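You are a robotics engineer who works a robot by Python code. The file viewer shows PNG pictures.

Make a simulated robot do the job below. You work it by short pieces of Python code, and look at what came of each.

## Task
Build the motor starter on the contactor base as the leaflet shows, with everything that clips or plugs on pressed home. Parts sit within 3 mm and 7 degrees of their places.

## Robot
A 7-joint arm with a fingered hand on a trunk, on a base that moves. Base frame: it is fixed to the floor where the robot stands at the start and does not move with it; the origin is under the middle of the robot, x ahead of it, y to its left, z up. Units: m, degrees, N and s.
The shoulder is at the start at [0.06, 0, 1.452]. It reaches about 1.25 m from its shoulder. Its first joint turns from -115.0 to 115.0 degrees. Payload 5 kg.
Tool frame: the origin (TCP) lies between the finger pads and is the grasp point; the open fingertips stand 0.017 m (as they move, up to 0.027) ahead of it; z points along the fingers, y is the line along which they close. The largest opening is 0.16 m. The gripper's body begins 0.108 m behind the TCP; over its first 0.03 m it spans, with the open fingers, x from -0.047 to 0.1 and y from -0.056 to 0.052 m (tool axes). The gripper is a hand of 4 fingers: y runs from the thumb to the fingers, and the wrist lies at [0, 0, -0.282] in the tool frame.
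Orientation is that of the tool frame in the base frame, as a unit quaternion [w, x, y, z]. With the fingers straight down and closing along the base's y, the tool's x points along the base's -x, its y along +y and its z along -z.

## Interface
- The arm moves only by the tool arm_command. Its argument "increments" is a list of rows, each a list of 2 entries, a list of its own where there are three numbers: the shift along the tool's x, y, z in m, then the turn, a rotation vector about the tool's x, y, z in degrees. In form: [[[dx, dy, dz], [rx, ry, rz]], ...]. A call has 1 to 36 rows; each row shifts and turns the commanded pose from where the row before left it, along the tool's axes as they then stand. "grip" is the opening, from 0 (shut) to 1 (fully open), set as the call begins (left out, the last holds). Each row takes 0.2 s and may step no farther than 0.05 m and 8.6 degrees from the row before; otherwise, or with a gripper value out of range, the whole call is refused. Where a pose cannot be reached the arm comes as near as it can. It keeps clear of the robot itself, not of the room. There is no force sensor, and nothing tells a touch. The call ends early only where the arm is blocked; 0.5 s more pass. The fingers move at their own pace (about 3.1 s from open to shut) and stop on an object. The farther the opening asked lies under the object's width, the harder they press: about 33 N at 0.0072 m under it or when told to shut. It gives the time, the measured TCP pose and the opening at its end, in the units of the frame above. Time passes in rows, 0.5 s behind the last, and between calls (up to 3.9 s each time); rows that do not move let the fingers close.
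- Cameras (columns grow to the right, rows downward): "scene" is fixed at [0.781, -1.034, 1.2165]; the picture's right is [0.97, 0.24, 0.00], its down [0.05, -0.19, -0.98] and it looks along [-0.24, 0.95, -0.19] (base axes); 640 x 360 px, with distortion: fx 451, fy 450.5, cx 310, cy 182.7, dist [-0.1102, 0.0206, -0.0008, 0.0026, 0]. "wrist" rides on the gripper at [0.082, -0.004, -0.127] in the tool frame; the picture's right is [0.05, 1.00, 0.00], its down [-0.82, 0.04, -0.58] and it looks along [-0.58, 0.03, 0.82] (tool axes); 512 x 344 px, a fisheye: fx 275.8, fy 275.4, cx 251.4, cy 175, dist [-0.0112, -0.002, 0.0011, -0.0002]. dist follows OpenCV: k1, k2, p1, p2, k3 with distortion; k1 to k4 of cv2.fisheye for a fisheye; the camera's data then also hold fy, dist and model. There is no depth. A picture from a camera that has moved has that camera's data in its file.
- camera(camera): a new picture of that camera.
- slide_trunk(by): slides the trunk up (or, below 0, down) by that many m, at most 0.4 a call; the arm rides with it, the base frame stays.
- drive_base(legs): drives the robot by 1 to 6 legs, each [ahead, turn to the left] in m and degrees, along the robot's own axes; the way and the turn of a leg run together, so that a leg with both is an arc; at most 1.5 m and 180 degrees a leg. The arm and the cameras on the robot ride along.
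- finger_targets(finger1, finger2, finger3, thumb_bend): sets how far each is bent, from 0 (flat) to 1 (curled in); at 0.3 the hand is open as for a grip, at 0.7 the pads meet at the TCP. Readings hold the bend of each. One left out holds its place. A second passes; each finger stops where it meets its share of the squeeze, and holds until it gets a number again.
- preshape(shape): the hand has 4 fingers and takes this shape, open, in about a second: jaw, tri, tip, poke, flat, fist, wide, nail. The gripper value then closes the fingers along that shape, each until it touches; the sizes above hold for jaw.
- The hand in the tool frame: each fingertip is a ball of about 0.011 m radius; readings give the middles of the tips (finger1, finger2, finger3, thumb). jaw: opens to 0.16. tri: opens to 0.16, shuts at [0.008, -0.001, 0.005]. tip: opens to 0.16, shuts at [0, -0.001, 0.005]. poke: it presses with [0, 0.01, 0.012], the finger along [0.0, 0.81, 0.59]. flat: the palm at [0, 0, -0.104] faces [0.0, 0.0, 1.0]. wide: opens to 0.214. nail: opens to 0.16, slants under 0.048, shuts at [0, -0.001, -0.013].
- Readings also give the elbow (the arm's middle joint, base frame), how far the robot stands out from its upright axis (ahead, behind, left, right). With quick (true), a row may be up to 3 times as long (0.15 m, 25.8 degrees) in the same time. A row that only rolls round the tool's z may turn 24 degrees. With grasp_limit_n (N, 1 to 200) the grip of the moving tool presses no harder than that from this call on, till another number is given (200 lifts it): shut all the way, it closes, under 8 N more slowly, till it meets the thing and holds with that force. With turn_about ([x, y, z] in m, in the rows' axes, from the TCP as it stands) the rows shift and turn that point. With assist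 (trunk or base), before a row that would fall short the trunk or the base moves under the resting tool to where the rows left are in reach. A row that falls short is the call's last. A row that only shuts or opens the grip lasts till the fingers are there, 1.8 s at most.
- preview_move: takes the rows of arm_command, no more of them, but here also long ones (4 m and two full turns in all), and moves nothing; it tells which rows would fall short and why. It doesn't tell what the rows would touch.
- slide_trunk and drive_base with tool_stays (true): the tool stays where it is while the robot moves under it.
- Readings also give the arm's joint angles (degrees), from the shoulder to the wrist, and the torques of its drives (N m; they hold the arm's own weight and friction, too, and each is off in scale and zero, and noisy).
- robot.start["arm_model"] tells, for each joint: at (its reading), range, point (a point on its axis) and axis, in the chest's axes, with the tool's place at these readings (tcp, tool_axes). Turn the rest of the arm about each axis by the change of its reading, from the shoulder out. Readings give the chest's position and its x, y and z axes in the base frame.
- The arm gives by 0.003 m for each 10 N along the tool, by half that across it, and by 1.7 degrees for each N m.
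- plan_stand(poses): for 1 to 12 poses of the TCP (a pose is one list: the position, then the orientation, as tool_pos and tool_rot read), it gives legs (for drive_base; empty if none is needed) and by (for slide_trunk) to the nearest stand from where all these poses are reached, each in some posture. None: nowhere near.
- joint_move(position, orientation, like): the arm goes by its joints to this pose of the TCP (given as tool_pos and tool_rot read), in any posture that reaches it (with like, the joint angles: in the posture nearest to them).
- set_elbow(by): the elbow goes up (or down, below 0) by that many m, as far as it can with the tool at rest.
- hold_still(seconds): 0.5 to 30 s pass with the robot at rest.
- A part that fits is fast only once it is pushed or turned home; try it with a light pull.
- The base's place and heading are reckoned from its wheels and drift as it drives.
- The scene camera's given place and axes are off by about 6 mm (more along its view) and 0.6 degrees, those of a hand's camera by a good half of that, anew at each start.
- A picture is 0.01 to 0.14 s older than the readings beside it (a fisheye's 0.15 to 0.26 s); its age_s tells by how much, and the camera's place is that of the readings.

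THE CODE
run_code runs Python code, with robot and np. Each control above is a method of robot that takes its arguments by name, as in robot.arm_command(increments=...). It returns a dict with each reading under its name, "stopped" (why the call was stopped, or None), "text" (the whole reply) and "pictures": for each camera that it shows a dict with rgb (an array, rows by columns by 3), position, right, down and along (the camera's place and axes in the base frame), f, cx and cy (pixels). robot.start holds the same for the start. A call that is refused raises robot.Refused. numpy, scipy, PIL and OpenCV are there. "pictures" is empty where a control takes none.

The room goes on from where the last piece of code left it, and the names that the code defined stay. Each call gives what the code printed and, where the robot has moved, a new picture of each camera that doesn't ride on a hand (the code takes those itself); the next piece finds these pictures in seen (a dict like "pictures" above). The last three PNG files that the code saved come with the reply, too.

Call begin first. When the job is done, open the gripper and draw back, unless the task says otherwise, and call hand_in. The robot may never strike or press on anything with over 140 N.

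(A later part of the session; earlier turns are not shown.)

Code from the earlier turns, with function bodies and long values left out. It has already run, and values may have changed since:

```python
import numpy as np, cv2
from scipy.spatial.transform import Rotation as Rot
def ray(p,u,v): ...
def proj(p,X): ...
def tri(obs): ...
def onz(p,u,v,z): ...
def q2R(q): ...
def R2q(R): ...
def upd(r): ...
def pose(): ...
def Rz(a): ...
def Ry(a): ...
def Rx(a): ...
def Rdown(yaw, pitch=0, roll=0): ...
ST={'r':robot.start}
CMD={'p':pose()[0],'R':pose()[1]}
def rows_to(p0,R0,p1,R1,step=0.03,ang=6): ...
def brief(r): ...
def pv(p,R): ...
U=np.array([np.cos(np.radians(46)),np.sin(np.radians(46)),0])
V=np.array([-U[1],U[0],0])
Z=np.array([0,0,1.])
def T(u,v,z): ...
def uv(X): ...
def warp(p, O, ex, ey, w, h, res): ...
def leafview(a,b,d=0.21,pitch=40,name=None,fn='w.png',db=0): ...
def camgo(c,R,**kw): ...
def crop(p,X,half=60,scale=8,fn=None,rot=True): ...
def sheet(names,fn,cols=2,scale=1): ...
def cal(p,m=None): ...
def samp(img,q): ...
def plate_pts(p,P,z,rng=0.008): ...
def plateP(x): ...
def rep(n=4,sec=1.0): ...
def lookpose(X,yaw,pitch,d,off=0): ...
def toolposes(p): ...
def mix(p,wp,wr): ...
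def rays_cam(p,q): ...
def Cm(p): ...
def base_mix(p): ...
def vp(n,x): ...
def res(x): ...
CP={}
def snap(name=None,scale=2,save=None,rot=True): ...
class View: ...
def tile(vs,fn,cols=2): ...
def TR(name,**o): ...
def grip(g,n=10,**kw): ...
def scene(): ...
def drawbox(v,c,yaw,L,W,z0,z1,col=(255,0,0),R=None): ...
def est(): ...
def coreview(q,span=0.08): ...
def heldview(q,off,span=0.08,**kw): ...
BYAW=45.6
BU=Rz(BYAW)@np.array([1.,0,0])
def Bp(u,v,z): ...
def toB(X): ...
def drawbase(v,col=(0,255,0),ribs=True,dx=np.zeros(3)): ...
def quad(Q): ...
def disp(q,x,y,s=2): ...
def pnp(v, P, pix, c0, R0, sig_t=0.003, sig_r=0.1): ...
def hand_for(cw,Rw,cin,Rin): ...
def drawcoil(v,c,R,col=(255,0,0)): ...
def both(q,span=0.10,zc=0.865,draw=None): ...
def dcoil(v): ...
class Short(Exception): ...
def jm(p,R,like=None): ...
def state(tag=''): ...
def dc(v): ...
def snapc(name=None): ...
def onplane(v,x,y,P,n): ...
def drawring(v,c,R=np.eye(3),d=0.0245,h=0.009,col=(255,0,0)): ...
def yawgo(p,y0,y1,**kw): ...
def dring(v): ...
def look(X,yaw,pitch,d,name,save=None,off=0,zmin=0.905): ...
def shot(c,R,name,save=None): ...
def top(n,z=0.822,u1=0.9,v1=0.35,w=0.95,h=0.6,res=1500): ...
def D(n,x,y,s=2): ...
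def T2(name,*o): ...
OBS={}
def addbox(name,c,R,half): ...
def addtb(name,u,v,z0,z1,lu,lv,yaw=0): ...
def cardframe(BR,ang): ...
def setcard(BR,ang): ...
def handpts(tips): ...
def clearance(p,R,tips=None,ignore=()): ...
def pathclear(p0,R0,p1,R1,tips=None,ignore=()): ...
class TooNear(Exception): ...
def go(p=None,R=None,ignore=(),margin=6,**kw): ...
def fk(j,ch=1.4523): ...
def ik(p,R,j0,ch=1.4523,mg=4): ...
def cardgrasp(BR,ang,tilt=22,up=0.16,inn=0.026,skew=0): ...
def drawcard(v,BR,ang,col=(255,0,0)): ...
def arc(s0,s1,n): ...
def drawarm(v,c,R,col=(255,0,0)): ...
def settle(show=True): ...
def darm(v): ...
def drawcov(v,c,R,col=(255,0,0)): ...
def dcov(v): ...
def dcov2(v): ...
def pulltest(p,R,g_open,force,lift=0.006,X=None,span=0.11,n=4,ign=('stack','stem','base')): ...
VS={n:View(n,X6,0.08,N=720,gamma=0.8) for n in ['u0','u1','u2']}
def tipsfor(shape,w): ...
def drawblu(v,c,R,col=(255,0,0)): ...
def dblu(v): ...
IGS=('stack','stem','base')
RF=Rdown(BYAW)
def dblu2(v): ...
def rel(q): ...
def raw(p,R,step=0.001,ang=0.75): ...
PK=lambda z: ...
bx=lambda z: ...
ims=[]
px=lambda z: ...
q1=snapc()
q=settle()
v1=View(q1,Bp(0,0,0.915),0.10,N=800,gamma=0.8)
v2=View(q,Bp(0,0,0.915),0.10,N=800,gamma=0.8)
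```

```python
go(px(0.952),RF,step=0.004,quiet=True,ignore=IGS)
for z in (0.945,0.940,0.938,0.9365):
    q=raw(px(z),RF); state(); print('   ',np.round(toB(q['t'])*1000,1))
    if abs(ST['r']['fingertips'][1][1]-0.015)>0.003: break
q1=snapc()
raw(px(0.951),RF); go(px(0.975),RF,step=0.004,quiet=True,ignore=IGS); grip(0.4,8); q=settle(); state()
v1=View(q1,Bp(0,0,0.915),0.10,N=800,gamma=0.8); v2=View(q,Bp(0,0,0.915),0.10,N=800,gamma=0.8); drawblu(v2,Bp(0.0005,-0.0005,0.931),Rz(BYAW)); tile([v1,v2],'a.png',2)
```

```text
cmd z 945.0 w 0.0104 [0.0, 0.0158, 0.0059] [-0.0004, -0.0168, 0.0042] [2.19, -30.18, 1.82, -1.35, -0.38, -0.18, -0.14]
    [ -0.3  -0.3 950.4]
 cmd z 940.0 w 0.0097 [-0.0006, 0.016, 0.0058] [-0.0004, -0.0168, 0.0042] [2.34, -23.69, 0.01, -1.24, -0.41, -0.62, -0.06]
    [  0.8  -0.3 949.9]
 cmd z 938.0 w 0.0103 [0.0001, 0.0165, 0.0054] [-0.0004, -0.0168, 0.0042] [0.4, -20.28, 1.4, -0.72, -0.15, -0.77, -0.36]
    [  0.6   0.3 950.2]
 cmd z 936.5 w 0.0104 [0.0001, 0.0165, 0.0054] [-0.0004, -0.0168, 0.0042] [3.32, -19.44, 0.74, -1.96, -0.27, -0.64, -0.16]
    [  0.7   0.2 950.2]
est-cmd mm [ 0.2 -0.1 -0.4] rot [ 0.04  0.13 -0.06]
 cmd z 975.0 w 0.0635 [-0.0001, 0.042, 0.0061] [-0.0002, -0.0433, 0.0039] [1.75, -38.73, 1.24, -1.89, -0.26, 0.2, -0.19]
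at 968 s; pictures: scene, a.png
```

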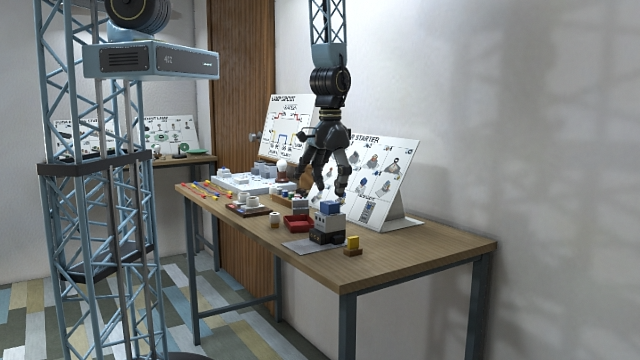

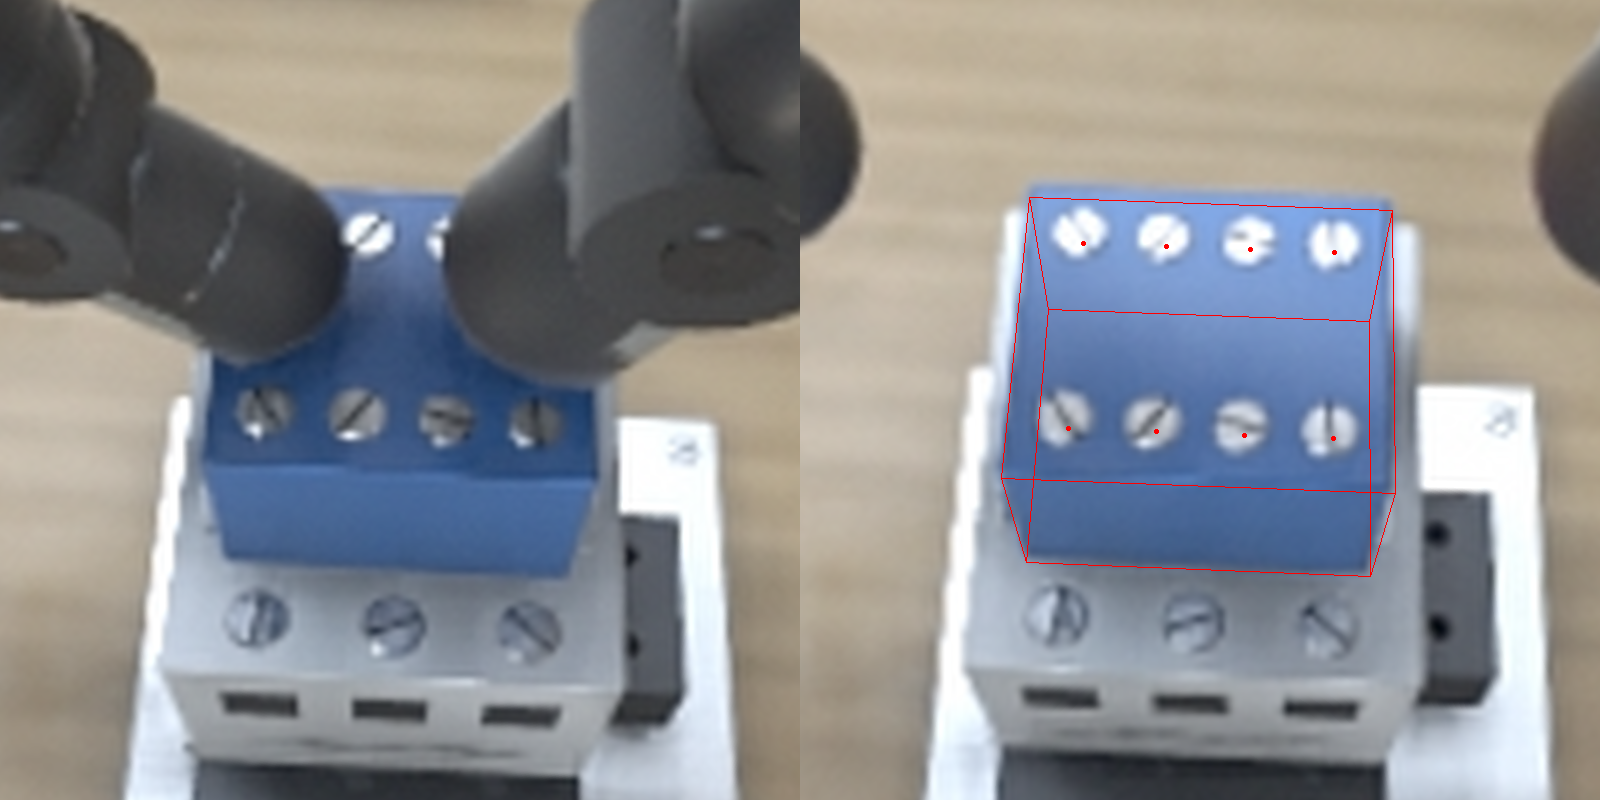

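```python
go(px(1.0),RF,quiet=True,ignore=IGS)
YX=T(0.4546,-0.420,0.855)
look(YX,45.6,10,0.17,'y0',zmin=0.93)
print(ST['r']['joint angles'])
for yaw,pt in ((90,20),(135.6,25)):
    tp,R=lookpose(YX,yaw,pt,0.2); print(np.round(uv(tp),3), pathclear(CMD['p'],CMD['R'],tp+0.03*Z,R))
print([ (j['range']) for j in robot.start['arm_model']['joints']] if 'joints' in robot.start['arm_model'] else robot.start['arm_model'])
v=View(CP['y0'],YX,0.09,N=800,gamma=0.8); tile([v],'a.png',1)
```

```text
y0 [ 0.3641 -0.4154  0.9355] [-0.2, 59.5, -8.3, 125.1, -54.4, -18.3, -85.5]
[-0.2, 59.5, -8.3, 125.1, -54.4, -18.3, -85.5]
[ 0.42  -0.448  0.878] [(45.7, 'yellow'), (52.0, 'stem'), (58.0, 'stack'), (67.6, 'holder')]
[ 0.45  -0.466  0.874] [(39.5, 'yellow'), (53.2, 'stem'), (59.3, 'stack'), (61.6, 'holder')]
{'at': [36.83, 44.91, 6.11, 119.0, -15.08, 16.8, -108.03], 'range': [[-112.0, 112.0], [-18.0, 155.0], [-147.0, 147.0], [2.0, 147.0], [-164.0, 164.0], [-115.0, 115.0], [-172.0, 172.0]], 'point': [[0.0599, 0.0001, -0.0999], [0.0599, 0.0001, 0.0001], [0.1445, -0.0633, 0.1061], [0.3691, -0.2257, 0.3233], [0.4441, -0.2619, 0.1942], [0.5302, -0.29, -0.1058], [0.5302, -0.29, -0.1758]], 'axis': [[0.0001, -0.0001, -1.0], [0.5994, 0.8005, 0.0], [0.5651, -0.4231, 0.7082], [0.5357, 0.8411, 0.0751], [0.2748, -0.0895, -0.9573], [0.3095, 0.9509, -0.0001], [0.0, -0.0001, -1.0]], 'slides': [False, False, False, False, False, False, False], 'tcp': [0.5302, -0.29, -0.3875], 'tool_axes': [[-1.0, 0.0001, 0.0], [0.0001, 1.0, -0.0001], [0.0, -0.0001, -1.0]]}
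at 971 s; pictures: scene, a.png
```

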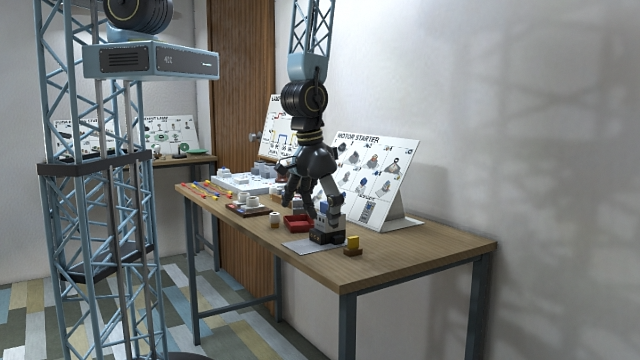

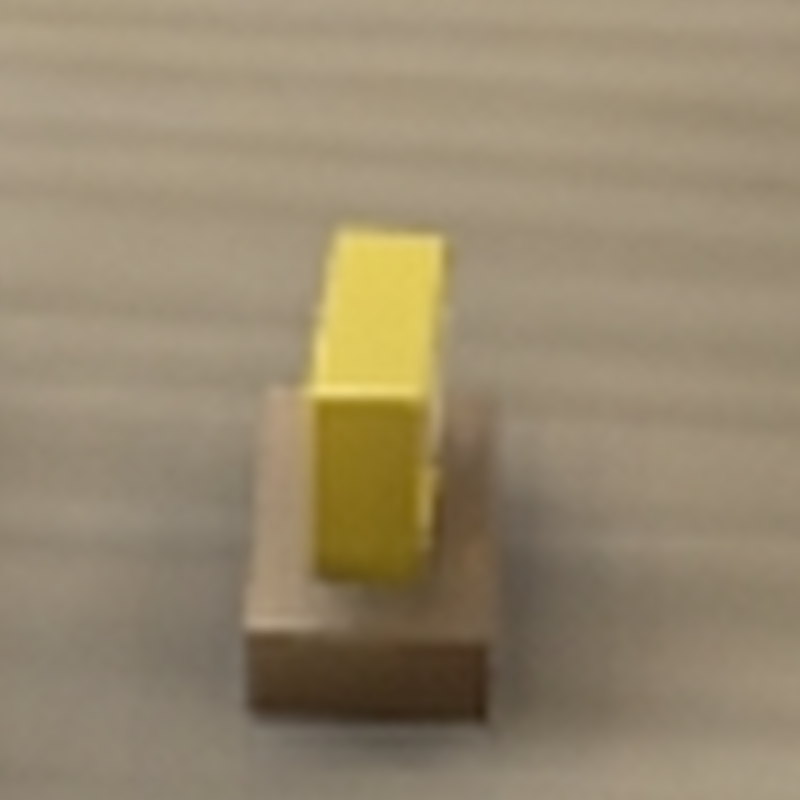

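```python
RY=Rdown(135.6,25)
go(T(0.42,-0.45,0.99),Rdown(45.6,0),quiet=True); print(ST['r']['joint angles'])
pv(T(0.45,-0.45,0.97),RY)
```

```text
[15.6, 55.5, 17.1, 115.8, -55.8, 17.3, -86.7]
would fall short: row 1 (row 1: joint 7 at its end (1 is at the shoulder); short by 0.004 m and 11.0 degrees; another posture of the arm reaches the last pose; with assist the robot looks for a place from which the rows are in reach)
fingertips at the last pose, as now bent (base frame): [[0.572, -0.102, 0.969], [0.604, -0.017, 0.963], [0.533, -0.064, 0.995], [0.666, 0.044, 0.965]]
at 972 s; pictures: scene
```

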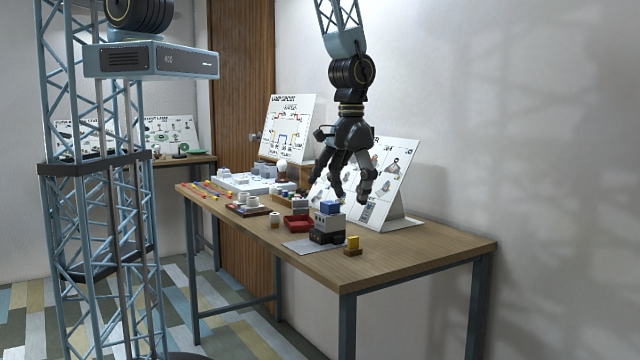

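```python
print(ST['r']['chest'] if 'chest' in ST['r'] else ST['r'].keys())
rng=np.random.default_rng(0)
for pt in (20,30):
  RY=Rdown(135.6,pt)
  for j0 in ([15,55,17,115,-55,17,-165],[0,55,0,120,-120,-20,-100],[0,55,0,120,0,0,140],[0,55,0,120,60,20,80],[-15,55,-20,120,-100,-20,-110],[0,55,0,120,-60,-20,-150]):
    out=[]
    j=np.array(j0,float)
    for P in (T(0.455,-0.423,0.95),T(0.455,-0.423,0.865),T(0.465,-0.339,0.875)):
        j,e=ik(P,RY,j); out.append((np.round(j).astype(int).tolist(),round(e,2)))
    print(pt,out)
```

```text
dict_keys(['stopped', 'text', 't', 'tool_pos', 'tool_rot', 'gripper_width', 'shape', 'bend', 'fingertips', 'joint angles', 'joint torques', 'elbow', "joints allow a turn about the tool's z of", 'trunk travel left (down, up)', 'robot x, y, heading', 'stands out', 'chest position', 'chest axes', 'pictures'])
20 [([53, 101, 72, 106, -90, 73, -168], np.float64(21.92)), ([47, 98, 60, 101, -90, 59, -168], np.float64(26.13)), ([47, 102, 63, 105, -90, 62, -168], np.float64(4.54))]
20 [([-3, 63, -8, 102, -144, -37, -80], np.float64(0.0)), ([-2, 72, -6, 96, -142, -33, -82], np.float64(0.0)), ([-5, 69, -2, 105, -139, -26, -82], np.float64(0.0))]
20 [([13, 63, 13, 102, 2, 31, 127], np.float64(0.0)), ([13, 72, 12, 96, 1, 28, 126], np.float64(0.0)), ([8, 70, 13, 105, 3, 21, 129], np.float64(0.0))]
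20 [([-5, 63, -11, 102, 40, 38, 97], np.float64(0.0)), ([-3, 72, -7, 96, 39, 34, 97], np.float64(0.0)), ([-6, 69, -3, 105, 42, 26, 97], np.float64(0.0))]
20 [([-13, 65, -21, 102, -128, -44, -91], np.float64(0.0)), ([-9, 73, -15, 96, -129, -38, -91], np.float64(0.0)), ([-12, 70, -10, 105, -125, -31, -92], np.float64(0.0))]
20 [([-13, 65, -21, 102, -128, -44, -91], np.float64(0.01)), ([-9, 73, -15, 96, -129, -39, -91], np.float64(0.0)), ([-12, 70, -11, 105, -124, -32, -92], np.float64(0.0))]
30 [([55, 111, 81, 102, -90, 85, -168], np.float64(40.04)), ([51, 106, 67, 99, -90, 68, -168], np.float64(47.93)), ([51, 110, 69, 103, -90, 71, -168], np.float64(25.78))]
30 [([-1, 66, -9, 95, -144, -50, -81], np.float64(0.0)), ([0, 75, -7, 89, -143, -47, -82], np.float64(0.0)), ([-3, 72, -4, 98, -139, -39, -83], np.float64(0.0))]
30 [([17, 67, 15, 95, 5, 43, 122], np.float64(0.0)), ([16, 76, 14, 89, 4, 41, 121], np.float64(0.0)), ([13, 74, 16, 98, 6, 33, 123], np.float64(0.0))]
30 [([1, 66, -6, 95, 33, 48, 101], np.float64(0.0)), ([2, 75, -5, 89, 34, 46, 100], np.float64(0.0)), ([-1, 72, -1, 98, 37, 38, 100], np.float64(0.0))]
30 [([-9, 68, -19, 95, -132, -55, -89], np.float64(0.0)), ([-6, 77, -15, 89, -133, -51, -88], np.float64(0.0)), ([-10, 73, -11, 98, -129, -44, -90], np.float64(0.0))]
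30 [([-4, 67, -13, 95, -139, -52, -85], np.float64(0.01)), ([-3, 76, -11, 89, -138, -49, -85], np.float64(0.0)), ([-6, 72, -7, 98, -135, -41, -86], np.float64(0.0))]
at 972 s; pictures: none, as the robot has not moved
```

```python
go(T(0.42,-0.45,1.03),Rdown(45.6,0),quiet=True)
yawgo(T(0.42,-0.45,1.03),45.6,-224.4); print(ST['r']['joint angles'])
RY=Rdown(135.6,25)
go(T(0.45,-0.46,0.98),RY,quiet=True); print(ST['r']['joint angles'])
look(YX,135.6,25,0.2,'y1',zmin=0.88)
v=View(CP['y1'],YX,0.09,N=800,gamma=0.8); snap('y1',save='b.png'); tile([v],'a.png',1)
```

```text
t 980.8 uvz [ 0.4205 -0.4485  1.0275] err mm [ 0.5  1.5 -2.5] rot err [-0.06 -0.15 -0.16] w 0.0638 stop None
[-18.9, 52.4, -23.6, 117.6, 57.9, 22.1, 82.7]
[-18.9, 52.4, -23.6, 117.6, 57.9, 22.1, 82.7]
[-10.4, 66.0, -23.3, 95.6, 48.3, 54.2, 90.5]
y1 [ 0.45   -0.5005  0.8935] [-6.3, 76.1, -21.8, 84.4, 48.5, 54.3, 90.8]
at 984 s; pictures: scene, b.png, a.png
```

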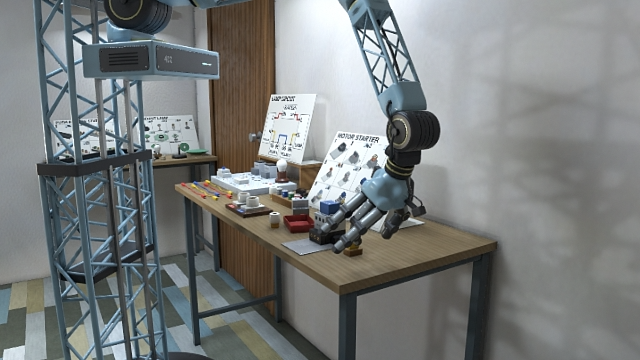

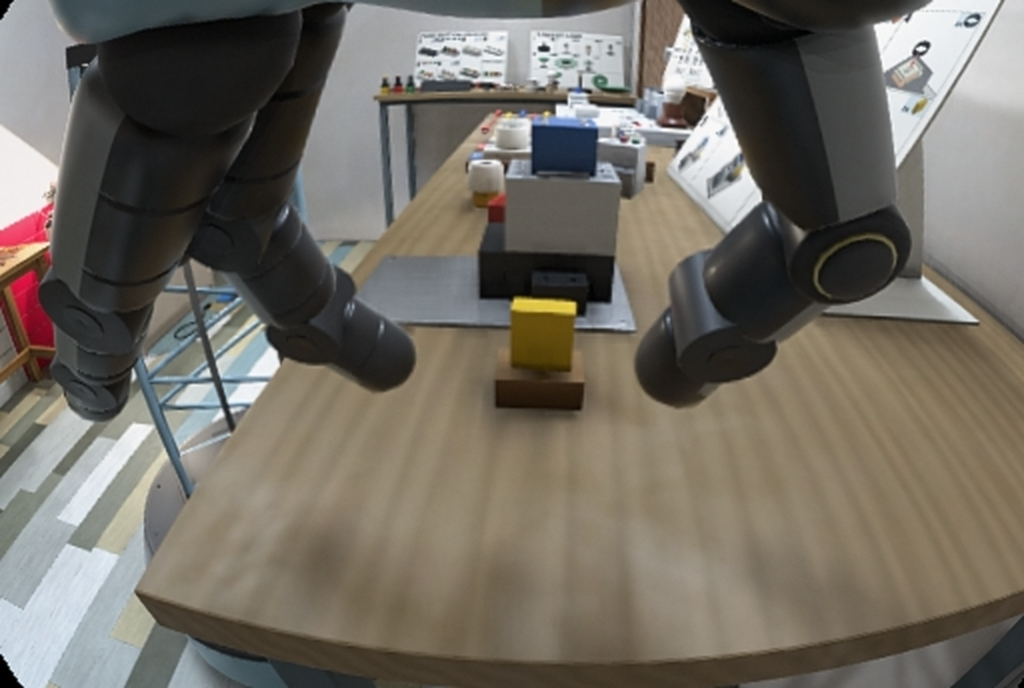

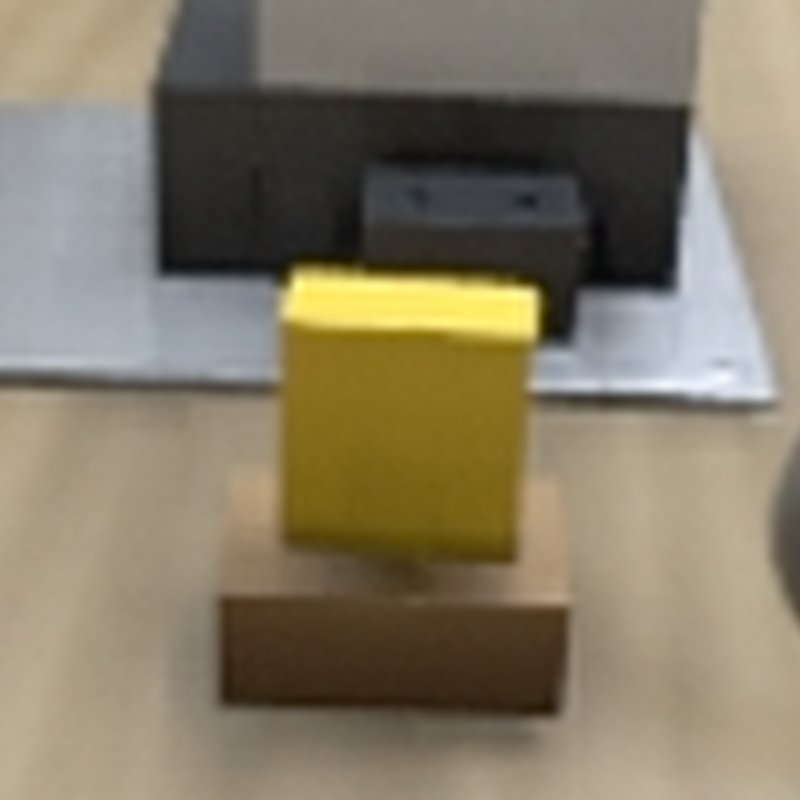

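```python
go(T(0.455,-0.47,0.93),RY,quiet=True); go(T(0.455,-0.43,0.905),RY,quiet=True); settle(); snap('y2')
go(T(0.455,-0.42,0.95),Rdown(135.6,0),quiet=True); go(T(0.455,-0.39,0.92),Rdown(135.6,0),quiet=True); settle(); snap('y3')
for k in ('y0','y1','y2','y3'): VS[k]=View(CP[k],YX,0.07,N=600,gamma=0.9)
tile([VS[k] for k in ('y0','y1','y2','y3')],'a.png',2)
```

```text
est-cmd mm [ 0.2 -0.2 -0.6] rot [ 0.13  0.01 -0.05]
est-cmd mm [-0.2  0.7 -0.5] rot [-0.02  0.03 -0.08]
at 989 s; pictures: scene, a.png
```

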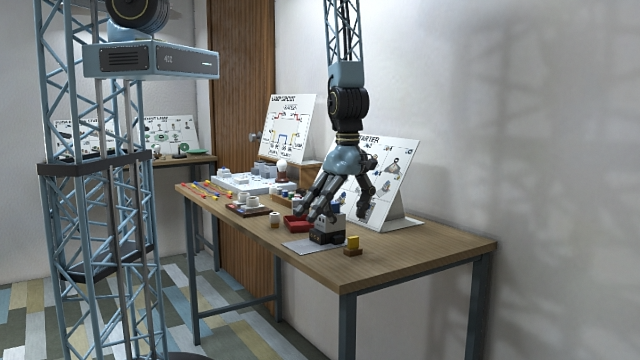

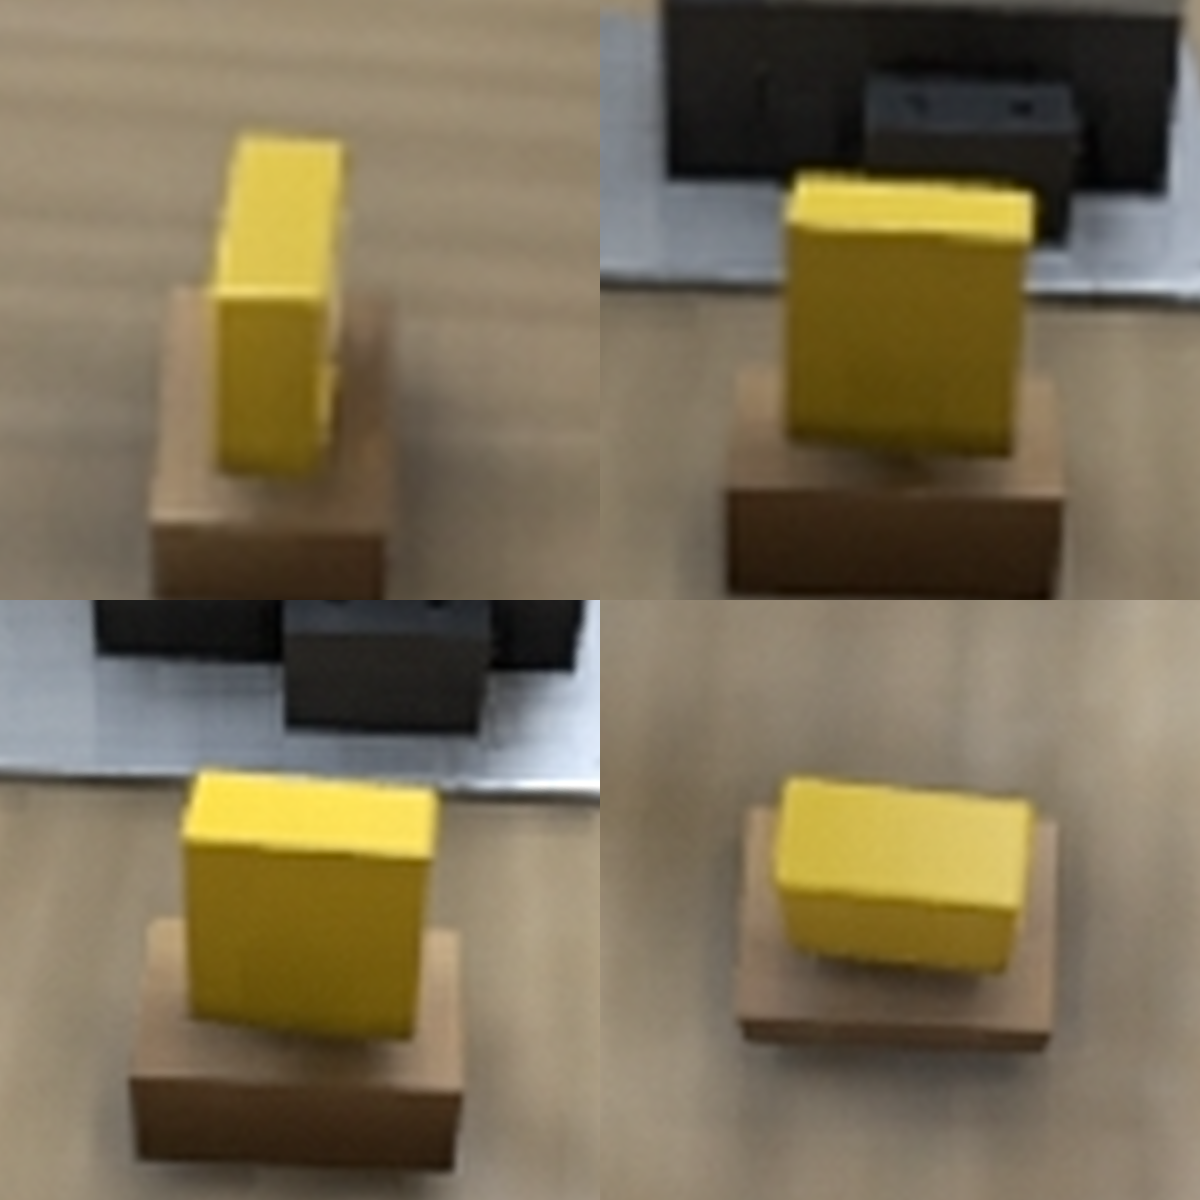

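```python
c1=TR('top -u +v',y0=(215,295),y1=(797,174),y2=(198,770),y3=(787,778))
c2=TR('top +u +v',y0=(239,134),y1=(1033,190),y2=(438,790),y3=(1032,802))
c3=TR('top +u -v',y0=(342,140),y1=(1032,241),y2=(434,859),y3=(1023,907))
c4=TR('top -u -v',y0=(323,299),y1=(786,224),y2=(183,840),y3=(775,885))
b4=TR('bot -u -v',y0=(314,477),y1=(788,441),y2=(191,1016),y3=(795,950))
b3=TR('bot +u -v',y1=(1012,458),y2=(413,1040),y3=(1003,974))
h4=TR('holder -u -v',y0=(388,533),y1=(727,487),y2=(131,1076),y3=(738,1016))
h3=TR('holder +u -v',y1=(1063,498),y2=(463,1091),y3=(1053,1032))
cc=(c1+c2+c3+c4)/4; ax=(c2+c3-c1-c4)/2; print(uv(cc),np.linalg.norm(ax),np.degrees(np.arctan2(ax[1],ax[0])),np.linalg.norm((c1+c2-c3-c4)/2))
```

```text
top -u +v [ 442.1 -410.3  866.6] [0.6 0.4 0.4 0.8]
top +u +v [ 469.8 -412.   866.3] [0.7 0.3 0.6 1. ]
top +u -v [ 469.1 -424.2  866.1] [0.9 0.6 0.5 1.1]
top -u -v [ 441.5 -422.6  866.4] [1.1 0.6 0.5 0.7]
bot -u -v [ 441.8 -422.4  837.4] [0.8 0.7 0.2 0.6]
bot +u -v [ 468.4 -423.9  836.1] [0.2 0.5 0.7]
holder -u -v [ 435.1 -431.   835.9] [0.5 0.4 0.3 0.7]
holder +u -v [ 474.5 -431.   835.3] [0.1 0.4 0.3]
[ 0.4556 -0.4173  0.8664] 0.027693472773132475 42.539781516615136 0.012223074171511472
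at 989 s; pictures: none, as the robot has not moved
```

```python
YC=cc.copy(); YYAW=42.5
def drawyel(v,c,R,col=(255,0,0),pins=0.0):
    drawbox(v,c,0,0.028,0.012,-0.030,0,col,R=R)
    if pins: v.dot(np.array([c+R@np.array([a*0.008,0,-0.030-pins]) for a in (-1,1)]),col)
RG_=Rdown(131.0,25)
M=YC+Rz(YYAW)@np.array([0,-0.004,-0.008]); PG=M-RG_@np.array([0,-0.001,0.005])
print(np.round(uv(PG)*1000,1), pathclear(PG+0.04*Z,RG_,PG,RG_,tipsfor('tip',0.043),('yellow',)))
grip(0.28,6,grasp_limit_n=12)
go(T(0.455,-0.42,0.95),Rdown(135.6,0),quiet=True); go(PG+0.05*Z,RG_,quiet=True); go(PG+0.02*Z,RG_,step=0.01,quiet=True,ignore=('yellow',)); q=settle()
go(PG,RG_,step=0.005,quiet=True,ignore=('yellow','holder')); q=settle(); state()
tips=[q['t']+q['R']@np.array(ST['r']['fingertips'][i]) for i in (1,3)]
for t_ in tips: print(np.round(Rz(YYAW).T@(t_-YC)*1000,1))
v=View(q,YX,0.08,N=800,gamma=0.9); drawyel(v,YC,Rz(YYAW)); tile([v],'a.png',1)
```

```text
[ 454.2 -423.3  862.9] [(14.1, 'holder'), (24.8, 'table'), (58.8, 'plate'), (67.2, 'socket')]
est-cmd mm [ 0.2  0.6 -0.6] rot [ 0.05  0.07 -0.07]
est-cmd mm [ 0.2  0.2 -0.8] rot [ 0.04  0.08 -0.08]
 cmd z 862.9 w 0.0455 [0.0006, 0.0326, 0.0063] [0.0001, -0.0352, 0.0039] [2.26, -47.56, -4.01, -2.47, -0.23, 0.81, -0.14]
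[-33.4  -2.8 -10.2]
[34.3 -5.3 -7.9]
at 997 s; pictures: scene, a.png
```

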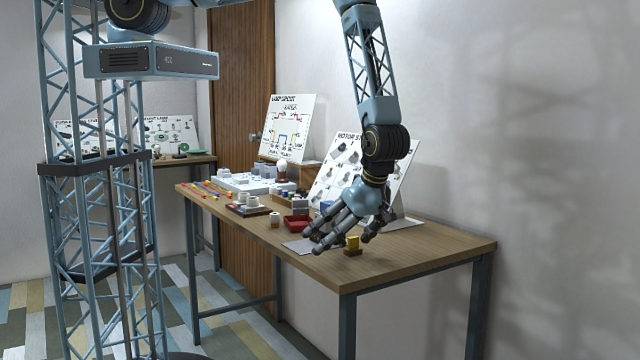

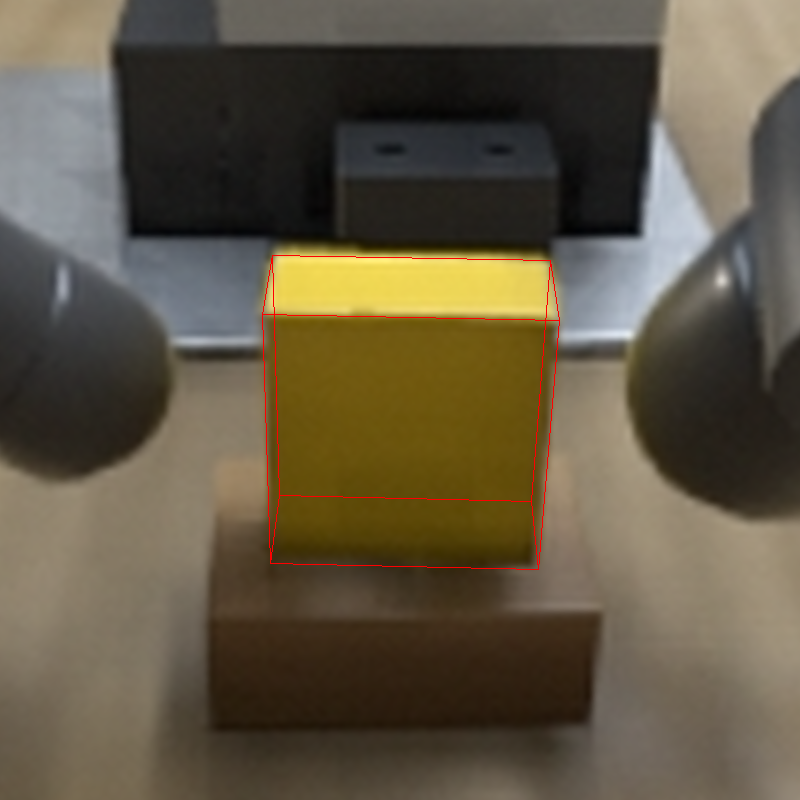

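```python
PG2=PG+0.0005*V
go(PG2,RG_,quiet=True,ignore=('yellow','holder')); grip(0,8,grasp_limit_n=12); upd(robot.hold_still(seconds=2)); state('shut'); q=snap()
v1=View(q,YX,0.08,N=700,gamma=0.9); drawyel(v1,YC,Rz(YYAW))
go(PG2+0.004*Z,RG_,step=0.002,quiet=True,ignore=('yellow','holder')); q=settle(); state()
go(PG2+0.025*Z,RG_,step=0.003,quiet=True,ignore=('yellow','holder')); q=settle(); state()
v2=View(q,YX+0.018*Z,0.08,N=700,gamma=0.9); drawyel(v2,YC+0.025*Z,Rz(YYAW)); tile([v1,v2],'a.png',2)
```

```text
shut cmd z 862.9 w 0.0249 [-0.0001, 0.0222, 0.0056] [-0.0002, -0.024, 0.0038] [1.9, -46.22, -4.36, -3.79, -0.31, 0.93, -0.28]
est-cmd mm [ 0.4  0.2 -0.6] rot [ 0.01  0.04 -0.09]
 cmd z 866.9 w 0.0249 [-0.0001, 0.0222, 0.0056] [-0.0002, -0.024, 0.0038] [2.48, -46.71, -4.91, -3.55, -0.35, 1.08, 0.05]
est-cmd mm [ 0.2 -0.1 -0.2] rot [ 0.07  0.07 -0.13]
 cmd z 887.9 w 0.0249 [-0.0001, 0.0222, 0.0056] [-0.0002, -0.024, 0.0038] [3.37, -45.64, -3.25, -3.02, -0.22, 0.75, -0.02]
at 1006 s; pictures: scene, a.png
```

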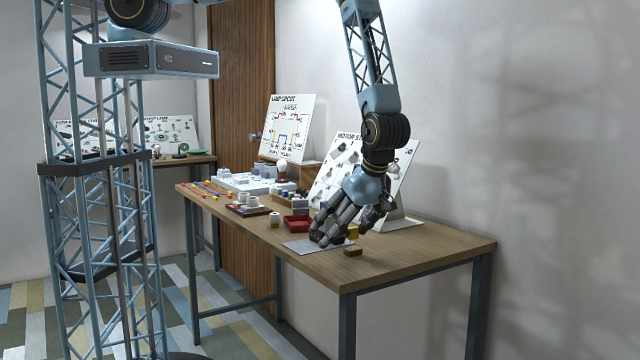

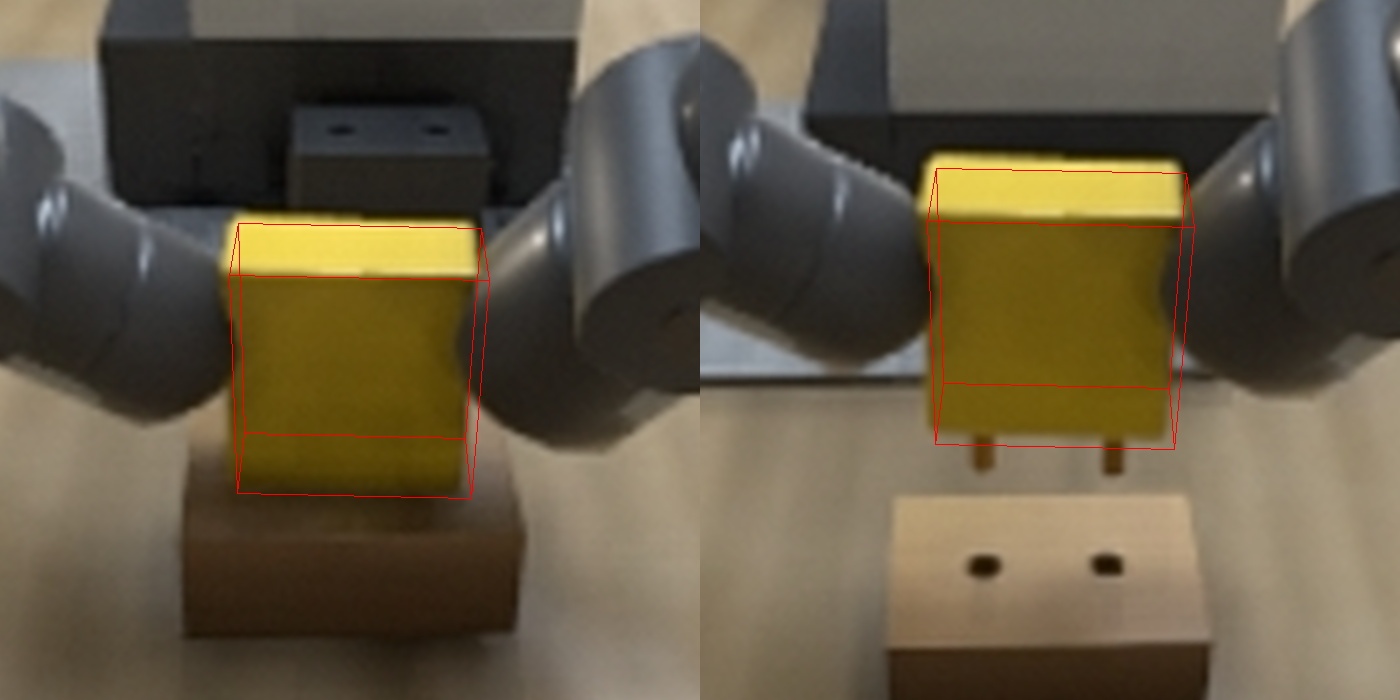

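```python
vv=View(q,YX+0.012*Z,0.07,N=1100,gamma=0.8); VS['yh']=vv; tile([vv],'a.png',1)
for nm,px_ in (('hole-u',(985-700,566)),('hole+u',(1107-700,565))):
    print(nm,np.round(uv(onplane(v2,px_[0],px_[1],np.array([0,0,0.8358]),Z))*1000,1))
Pp=[[-.014,.006,0],[.014,.006,0],[.014,-.006,0],[-.014,-.006,0],[-.014,-.006,-.030],[.014,-.006,-.030]]
c0=q['R'].T@(YC+0.025*Z-q['t']); R0=q['R'].T@Rz(YYAW)
cin,Rin=pnp(v2,Pp,[(229,155),(481,160),(485,219),(218,215),(228,432),(466,438)],c0,R0,sig_t=0.001,sig_r=0.03)
cw=q['t']+q['R']@cin; Rw=q['R']@Rin; print(np.round(uv(cw)*1000,1),np.round(uv(np.degrees(Rot.from_matrix(Rw@Rz(YYAW).T).as_rotvec())),2))
for px_ in ((283,470),(413,473)):
    X=onplane(v2,px_[0],px_[1],cw,Rw[:,1]); print(np.round(Rw.T@(X-cw)*1000,1),np.round(uv(X)*1000,1))
```

```text
hole-u [ 446.9 -416.1  835.8]
hole+u [ 462.9 -416.4  835.8]
dt mm [-0.52  0.92 -1.1 ] drot deg [ 0.16 -1.96  0.38] rms px 1.13 sd [0.39 0.11 0.55] [0.59 0.64 0.55]
[ 454.7 -417.2  892.6] [ 1.95 -0.16 -0.41]
[ -8.    0.  -41.2] [ 446.8 -415.2  851.4]
[  8.2   0.  -41.1] [ 463.1 -416.4  851.5]
at 1006 s; pictures: a.png
```

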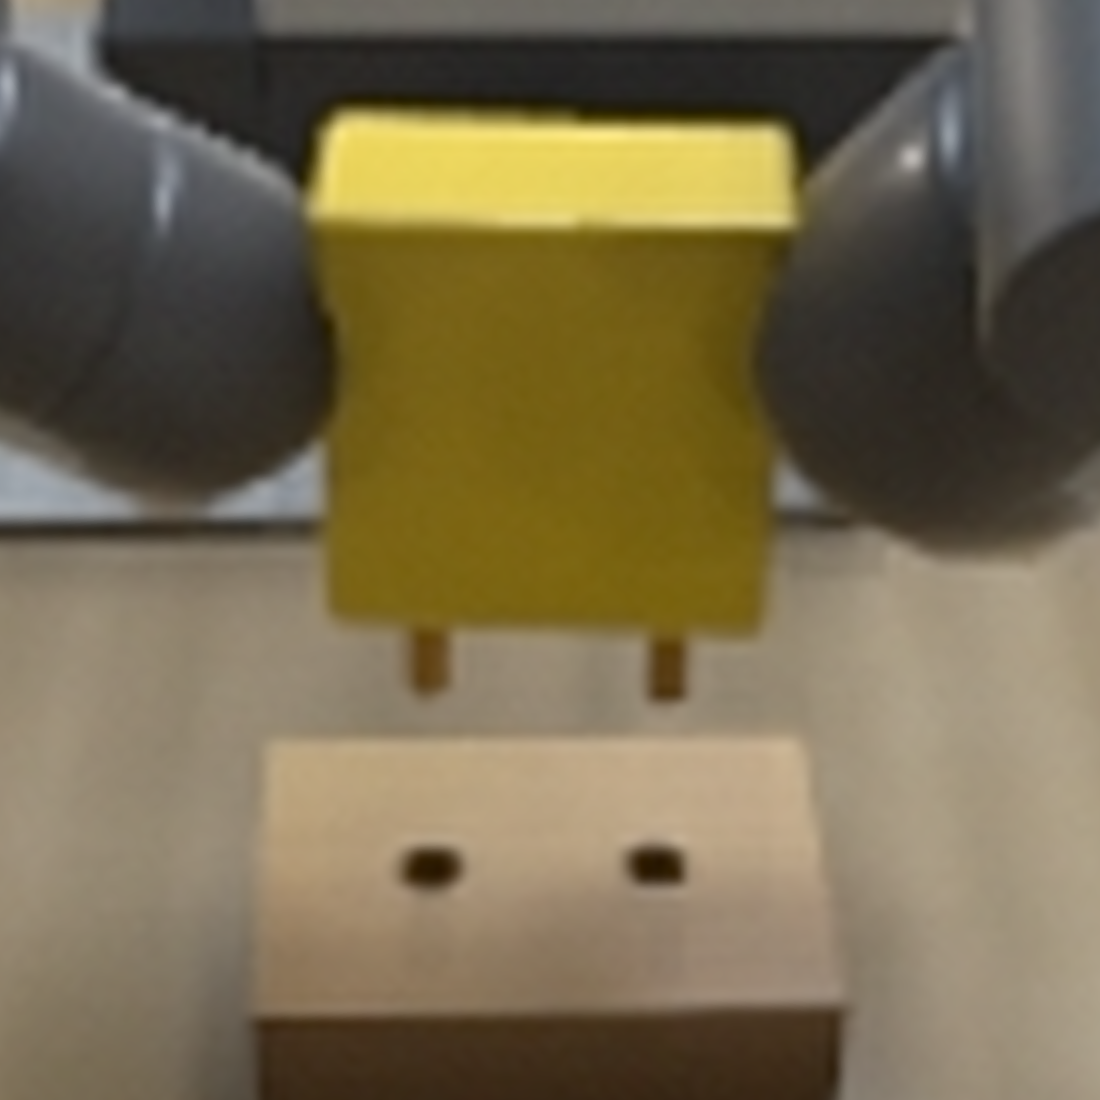

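```python
pinw=T(0.45495,-0.4164,0.8514); pin_t=q['R'].T@(pinw-q['t'])
RI=Rz(3.5)@RG_; HS=T(0.46495,-0.33585,0.845)
def hy(h,du=0,dv=0): return HS+h*Z+du*U+dv*V-RI@pin_t
print(np.round(uv(hy(0))*1000,1)); 
for h in (0.02,0.0,-0.011): print(h,pathclear(hy(h+0.002),RI,hy(h),RI,None,('yellow',)))
del OBS['yellow']
go(hy(0.02,0,-0.06),RI,step=0.01,quiet=True,ignore=('holder',)); go(hy(0.008,0,-0.02),RI,step=0.01,quiet=True,margin=2); q=settle(); 
v1=View(q,HS+0.012*Z,0.08,N=800,gamma=0.7,gain=1.15); v1.dot(np.array([HS+a*0.008*BU for a in (-1,1)]),(0,255,0))
go(hy(0.008,0,-0.002),RI,step=0.004,quiet=True,ignore=IGS+('socket',)); q=settle(); state()
v2=View(q,HS+0.012*Z,0.08,N=800,gamma=0.7,gain=1.15); v2.dot(np.array([HS+a*0.008*BU for a in (-1,1)]),(0,255,0)); drawyel(v2,q['t']+q['R']@cin,q['R']@Rin,pins=0.0112)
tile([v1,v2],'a.png',2)
```

```text
[ 464.8 -342.3  881.4]
0.02 [(2.2, 'stack'), (9.2, 'stem'), (27.2, 'base'), (41.1, 'socket')]
0.0 [(2.2, 'stack'), (9.2, 'stem'), (9.8, 'base'), (21.4, 'socket')]
-0.011 [(2.2, 'stack'), (3.5, 'base'), (9.2, 'stem'), (10.8, 'socket')]
est-cmd mm [-0.1  0.3 -0.6] rot [ 0.01  0.06 -0.01]
est-cmd mm [-0.5  0.7 -0.9] rot [0.05 0.04 0.01]
 cmd z 889.4 w 0.0249 [-0.0001, 0.0222, 0.0056] [-0.0002, -0.024, 0.0038] [1.63, -43.79, -4.11, -2.39, -0.15, 0.69, -0.17]
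at 1011 s; pictures: scene, a.png
```

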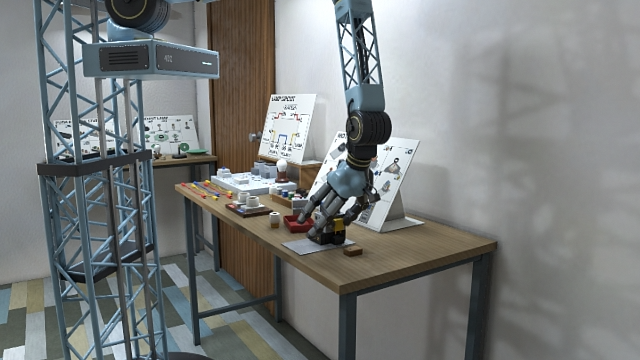

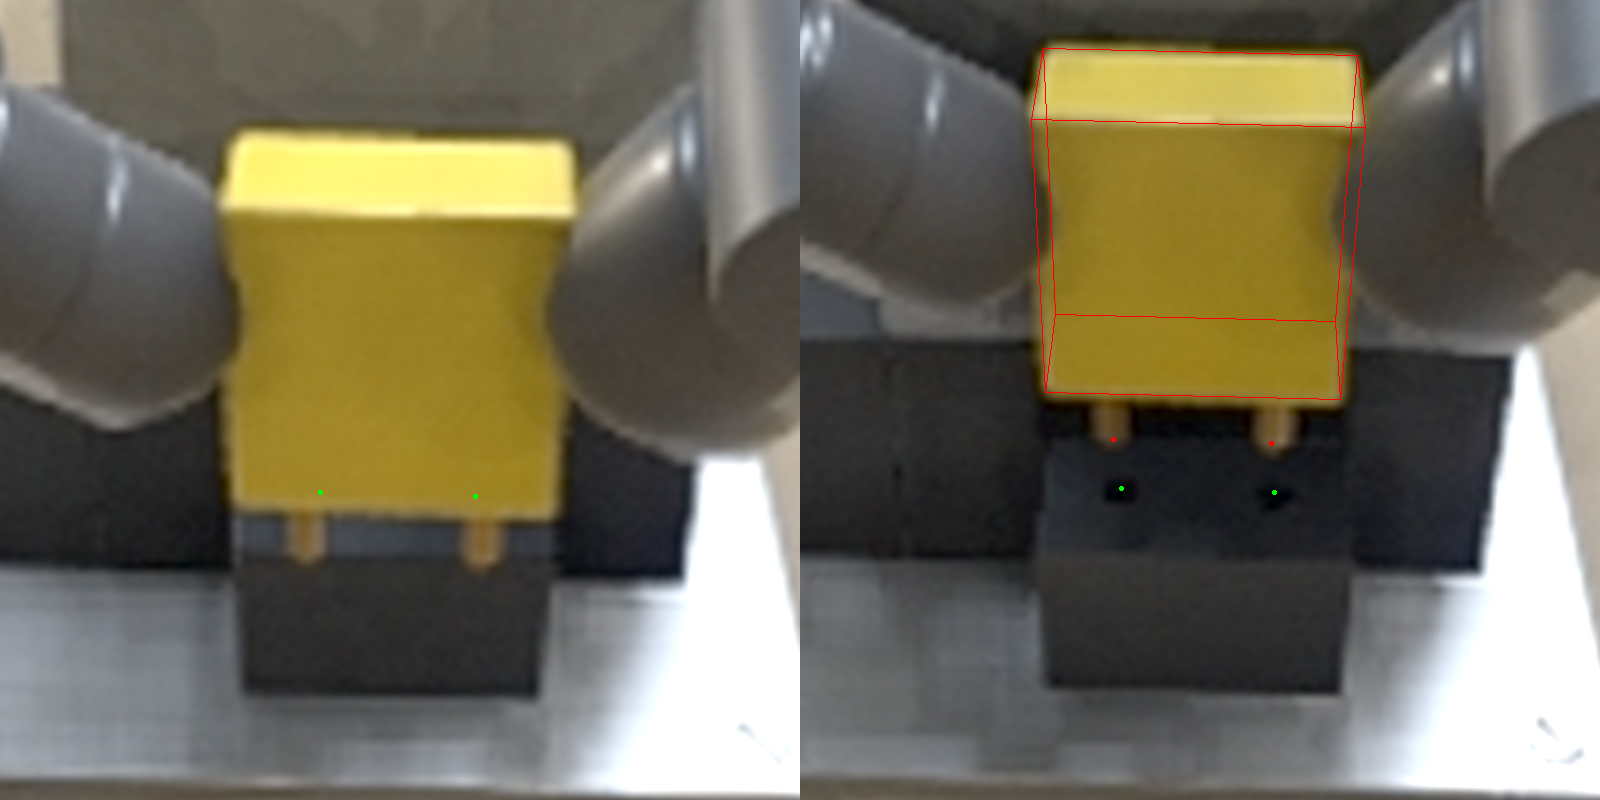

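```python
def yv(q,N=750):
    v=View(q,HS+0.012*Z,0.07,N=N,gamma=0.6,gain=1.2); v.dot(np.array([HS+a*0.008*BU for a in (-1,1)]),(0,255,0)); return v
ims=[]
for h in (0.003,0.001):
    q=raw(hy(h,0.0005,-0.0006),RI); state(); print(np.round(uv(q['t']+q['R']@pin_t-HS)*1000,1)); ims.append(yv(q))
tile(ims,'a.png',2)
```

```text
cmd z 884.4 w 0.0249 [-0.0001, 0.0222, 0.0056] [-0.0002, -0.024, 0.0038] [2.12, -44.81, -2.81, -1.39, -0.46, 0.83, -0.13]
[ 0.2 -0.7  1.5]
 cmd z 882.4 w 0.0249 [-0.0001, 0.0222, 0.0056] [-0.0002, -0.024, 0.0038] [3.62, -44.5, -2.83, -2.87, -0.23, 0.78, -0.16]
[ 1.6  0.2 -0.5]
at 1014 s; pictures: scene, a.png
```

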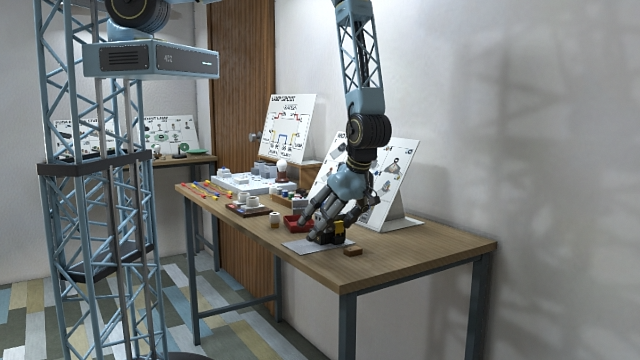

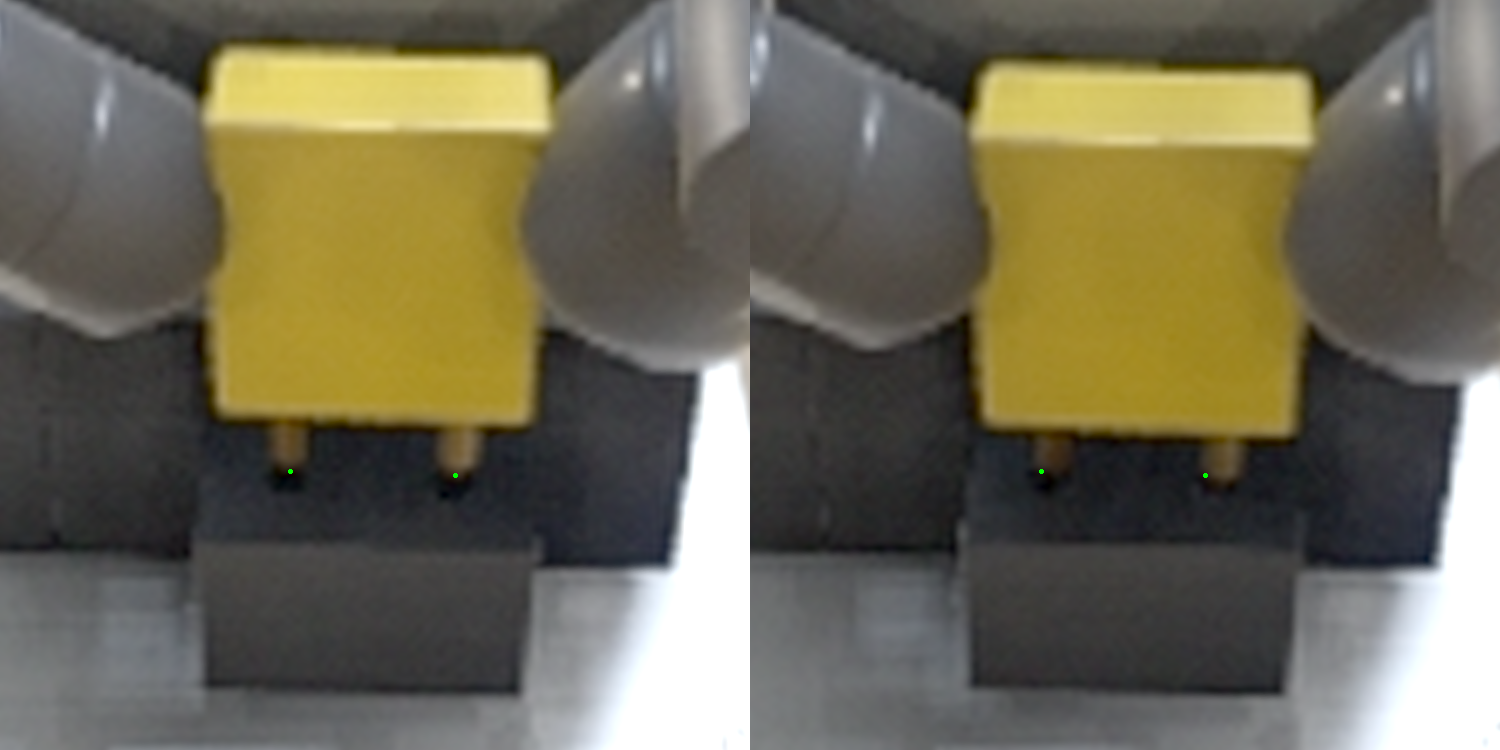

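```python
ims=[]
for h in (-0.001,-0.003):
    q=raw(hy(h,0.0002,-0.0008),RI); state(); print(np.round(uv(q['t']+q['R']@pin_t-HS)*1000,1)); v=yv(q); drawyel(v,q['t']+q['R']@cin,q['R']@Rin); ims.append(v)
tile(ims,'a.png',2)
```

```text
cmd z 880.4 w 0.0249 [-0.0001, 0.0222, 0.0056] [-0.0002, -0.024, 0.0038] [3.42, -45.22, -3.8, -2.27, -0.38, 0.98, -0.16]
[ 1.3  1.3 -3.1]
 cmd z 878.4 w 0.0249 [-0.0001, 0.0222, 0.0056] [-0.0002, -0.024, 0.0038] [1.05, -45.33, -3.5, -2.68, -0.36, 0.94, -0.17]
[ 0.7  1.4 -4. ]
at 1016 s; pictures: scene, a.png
```

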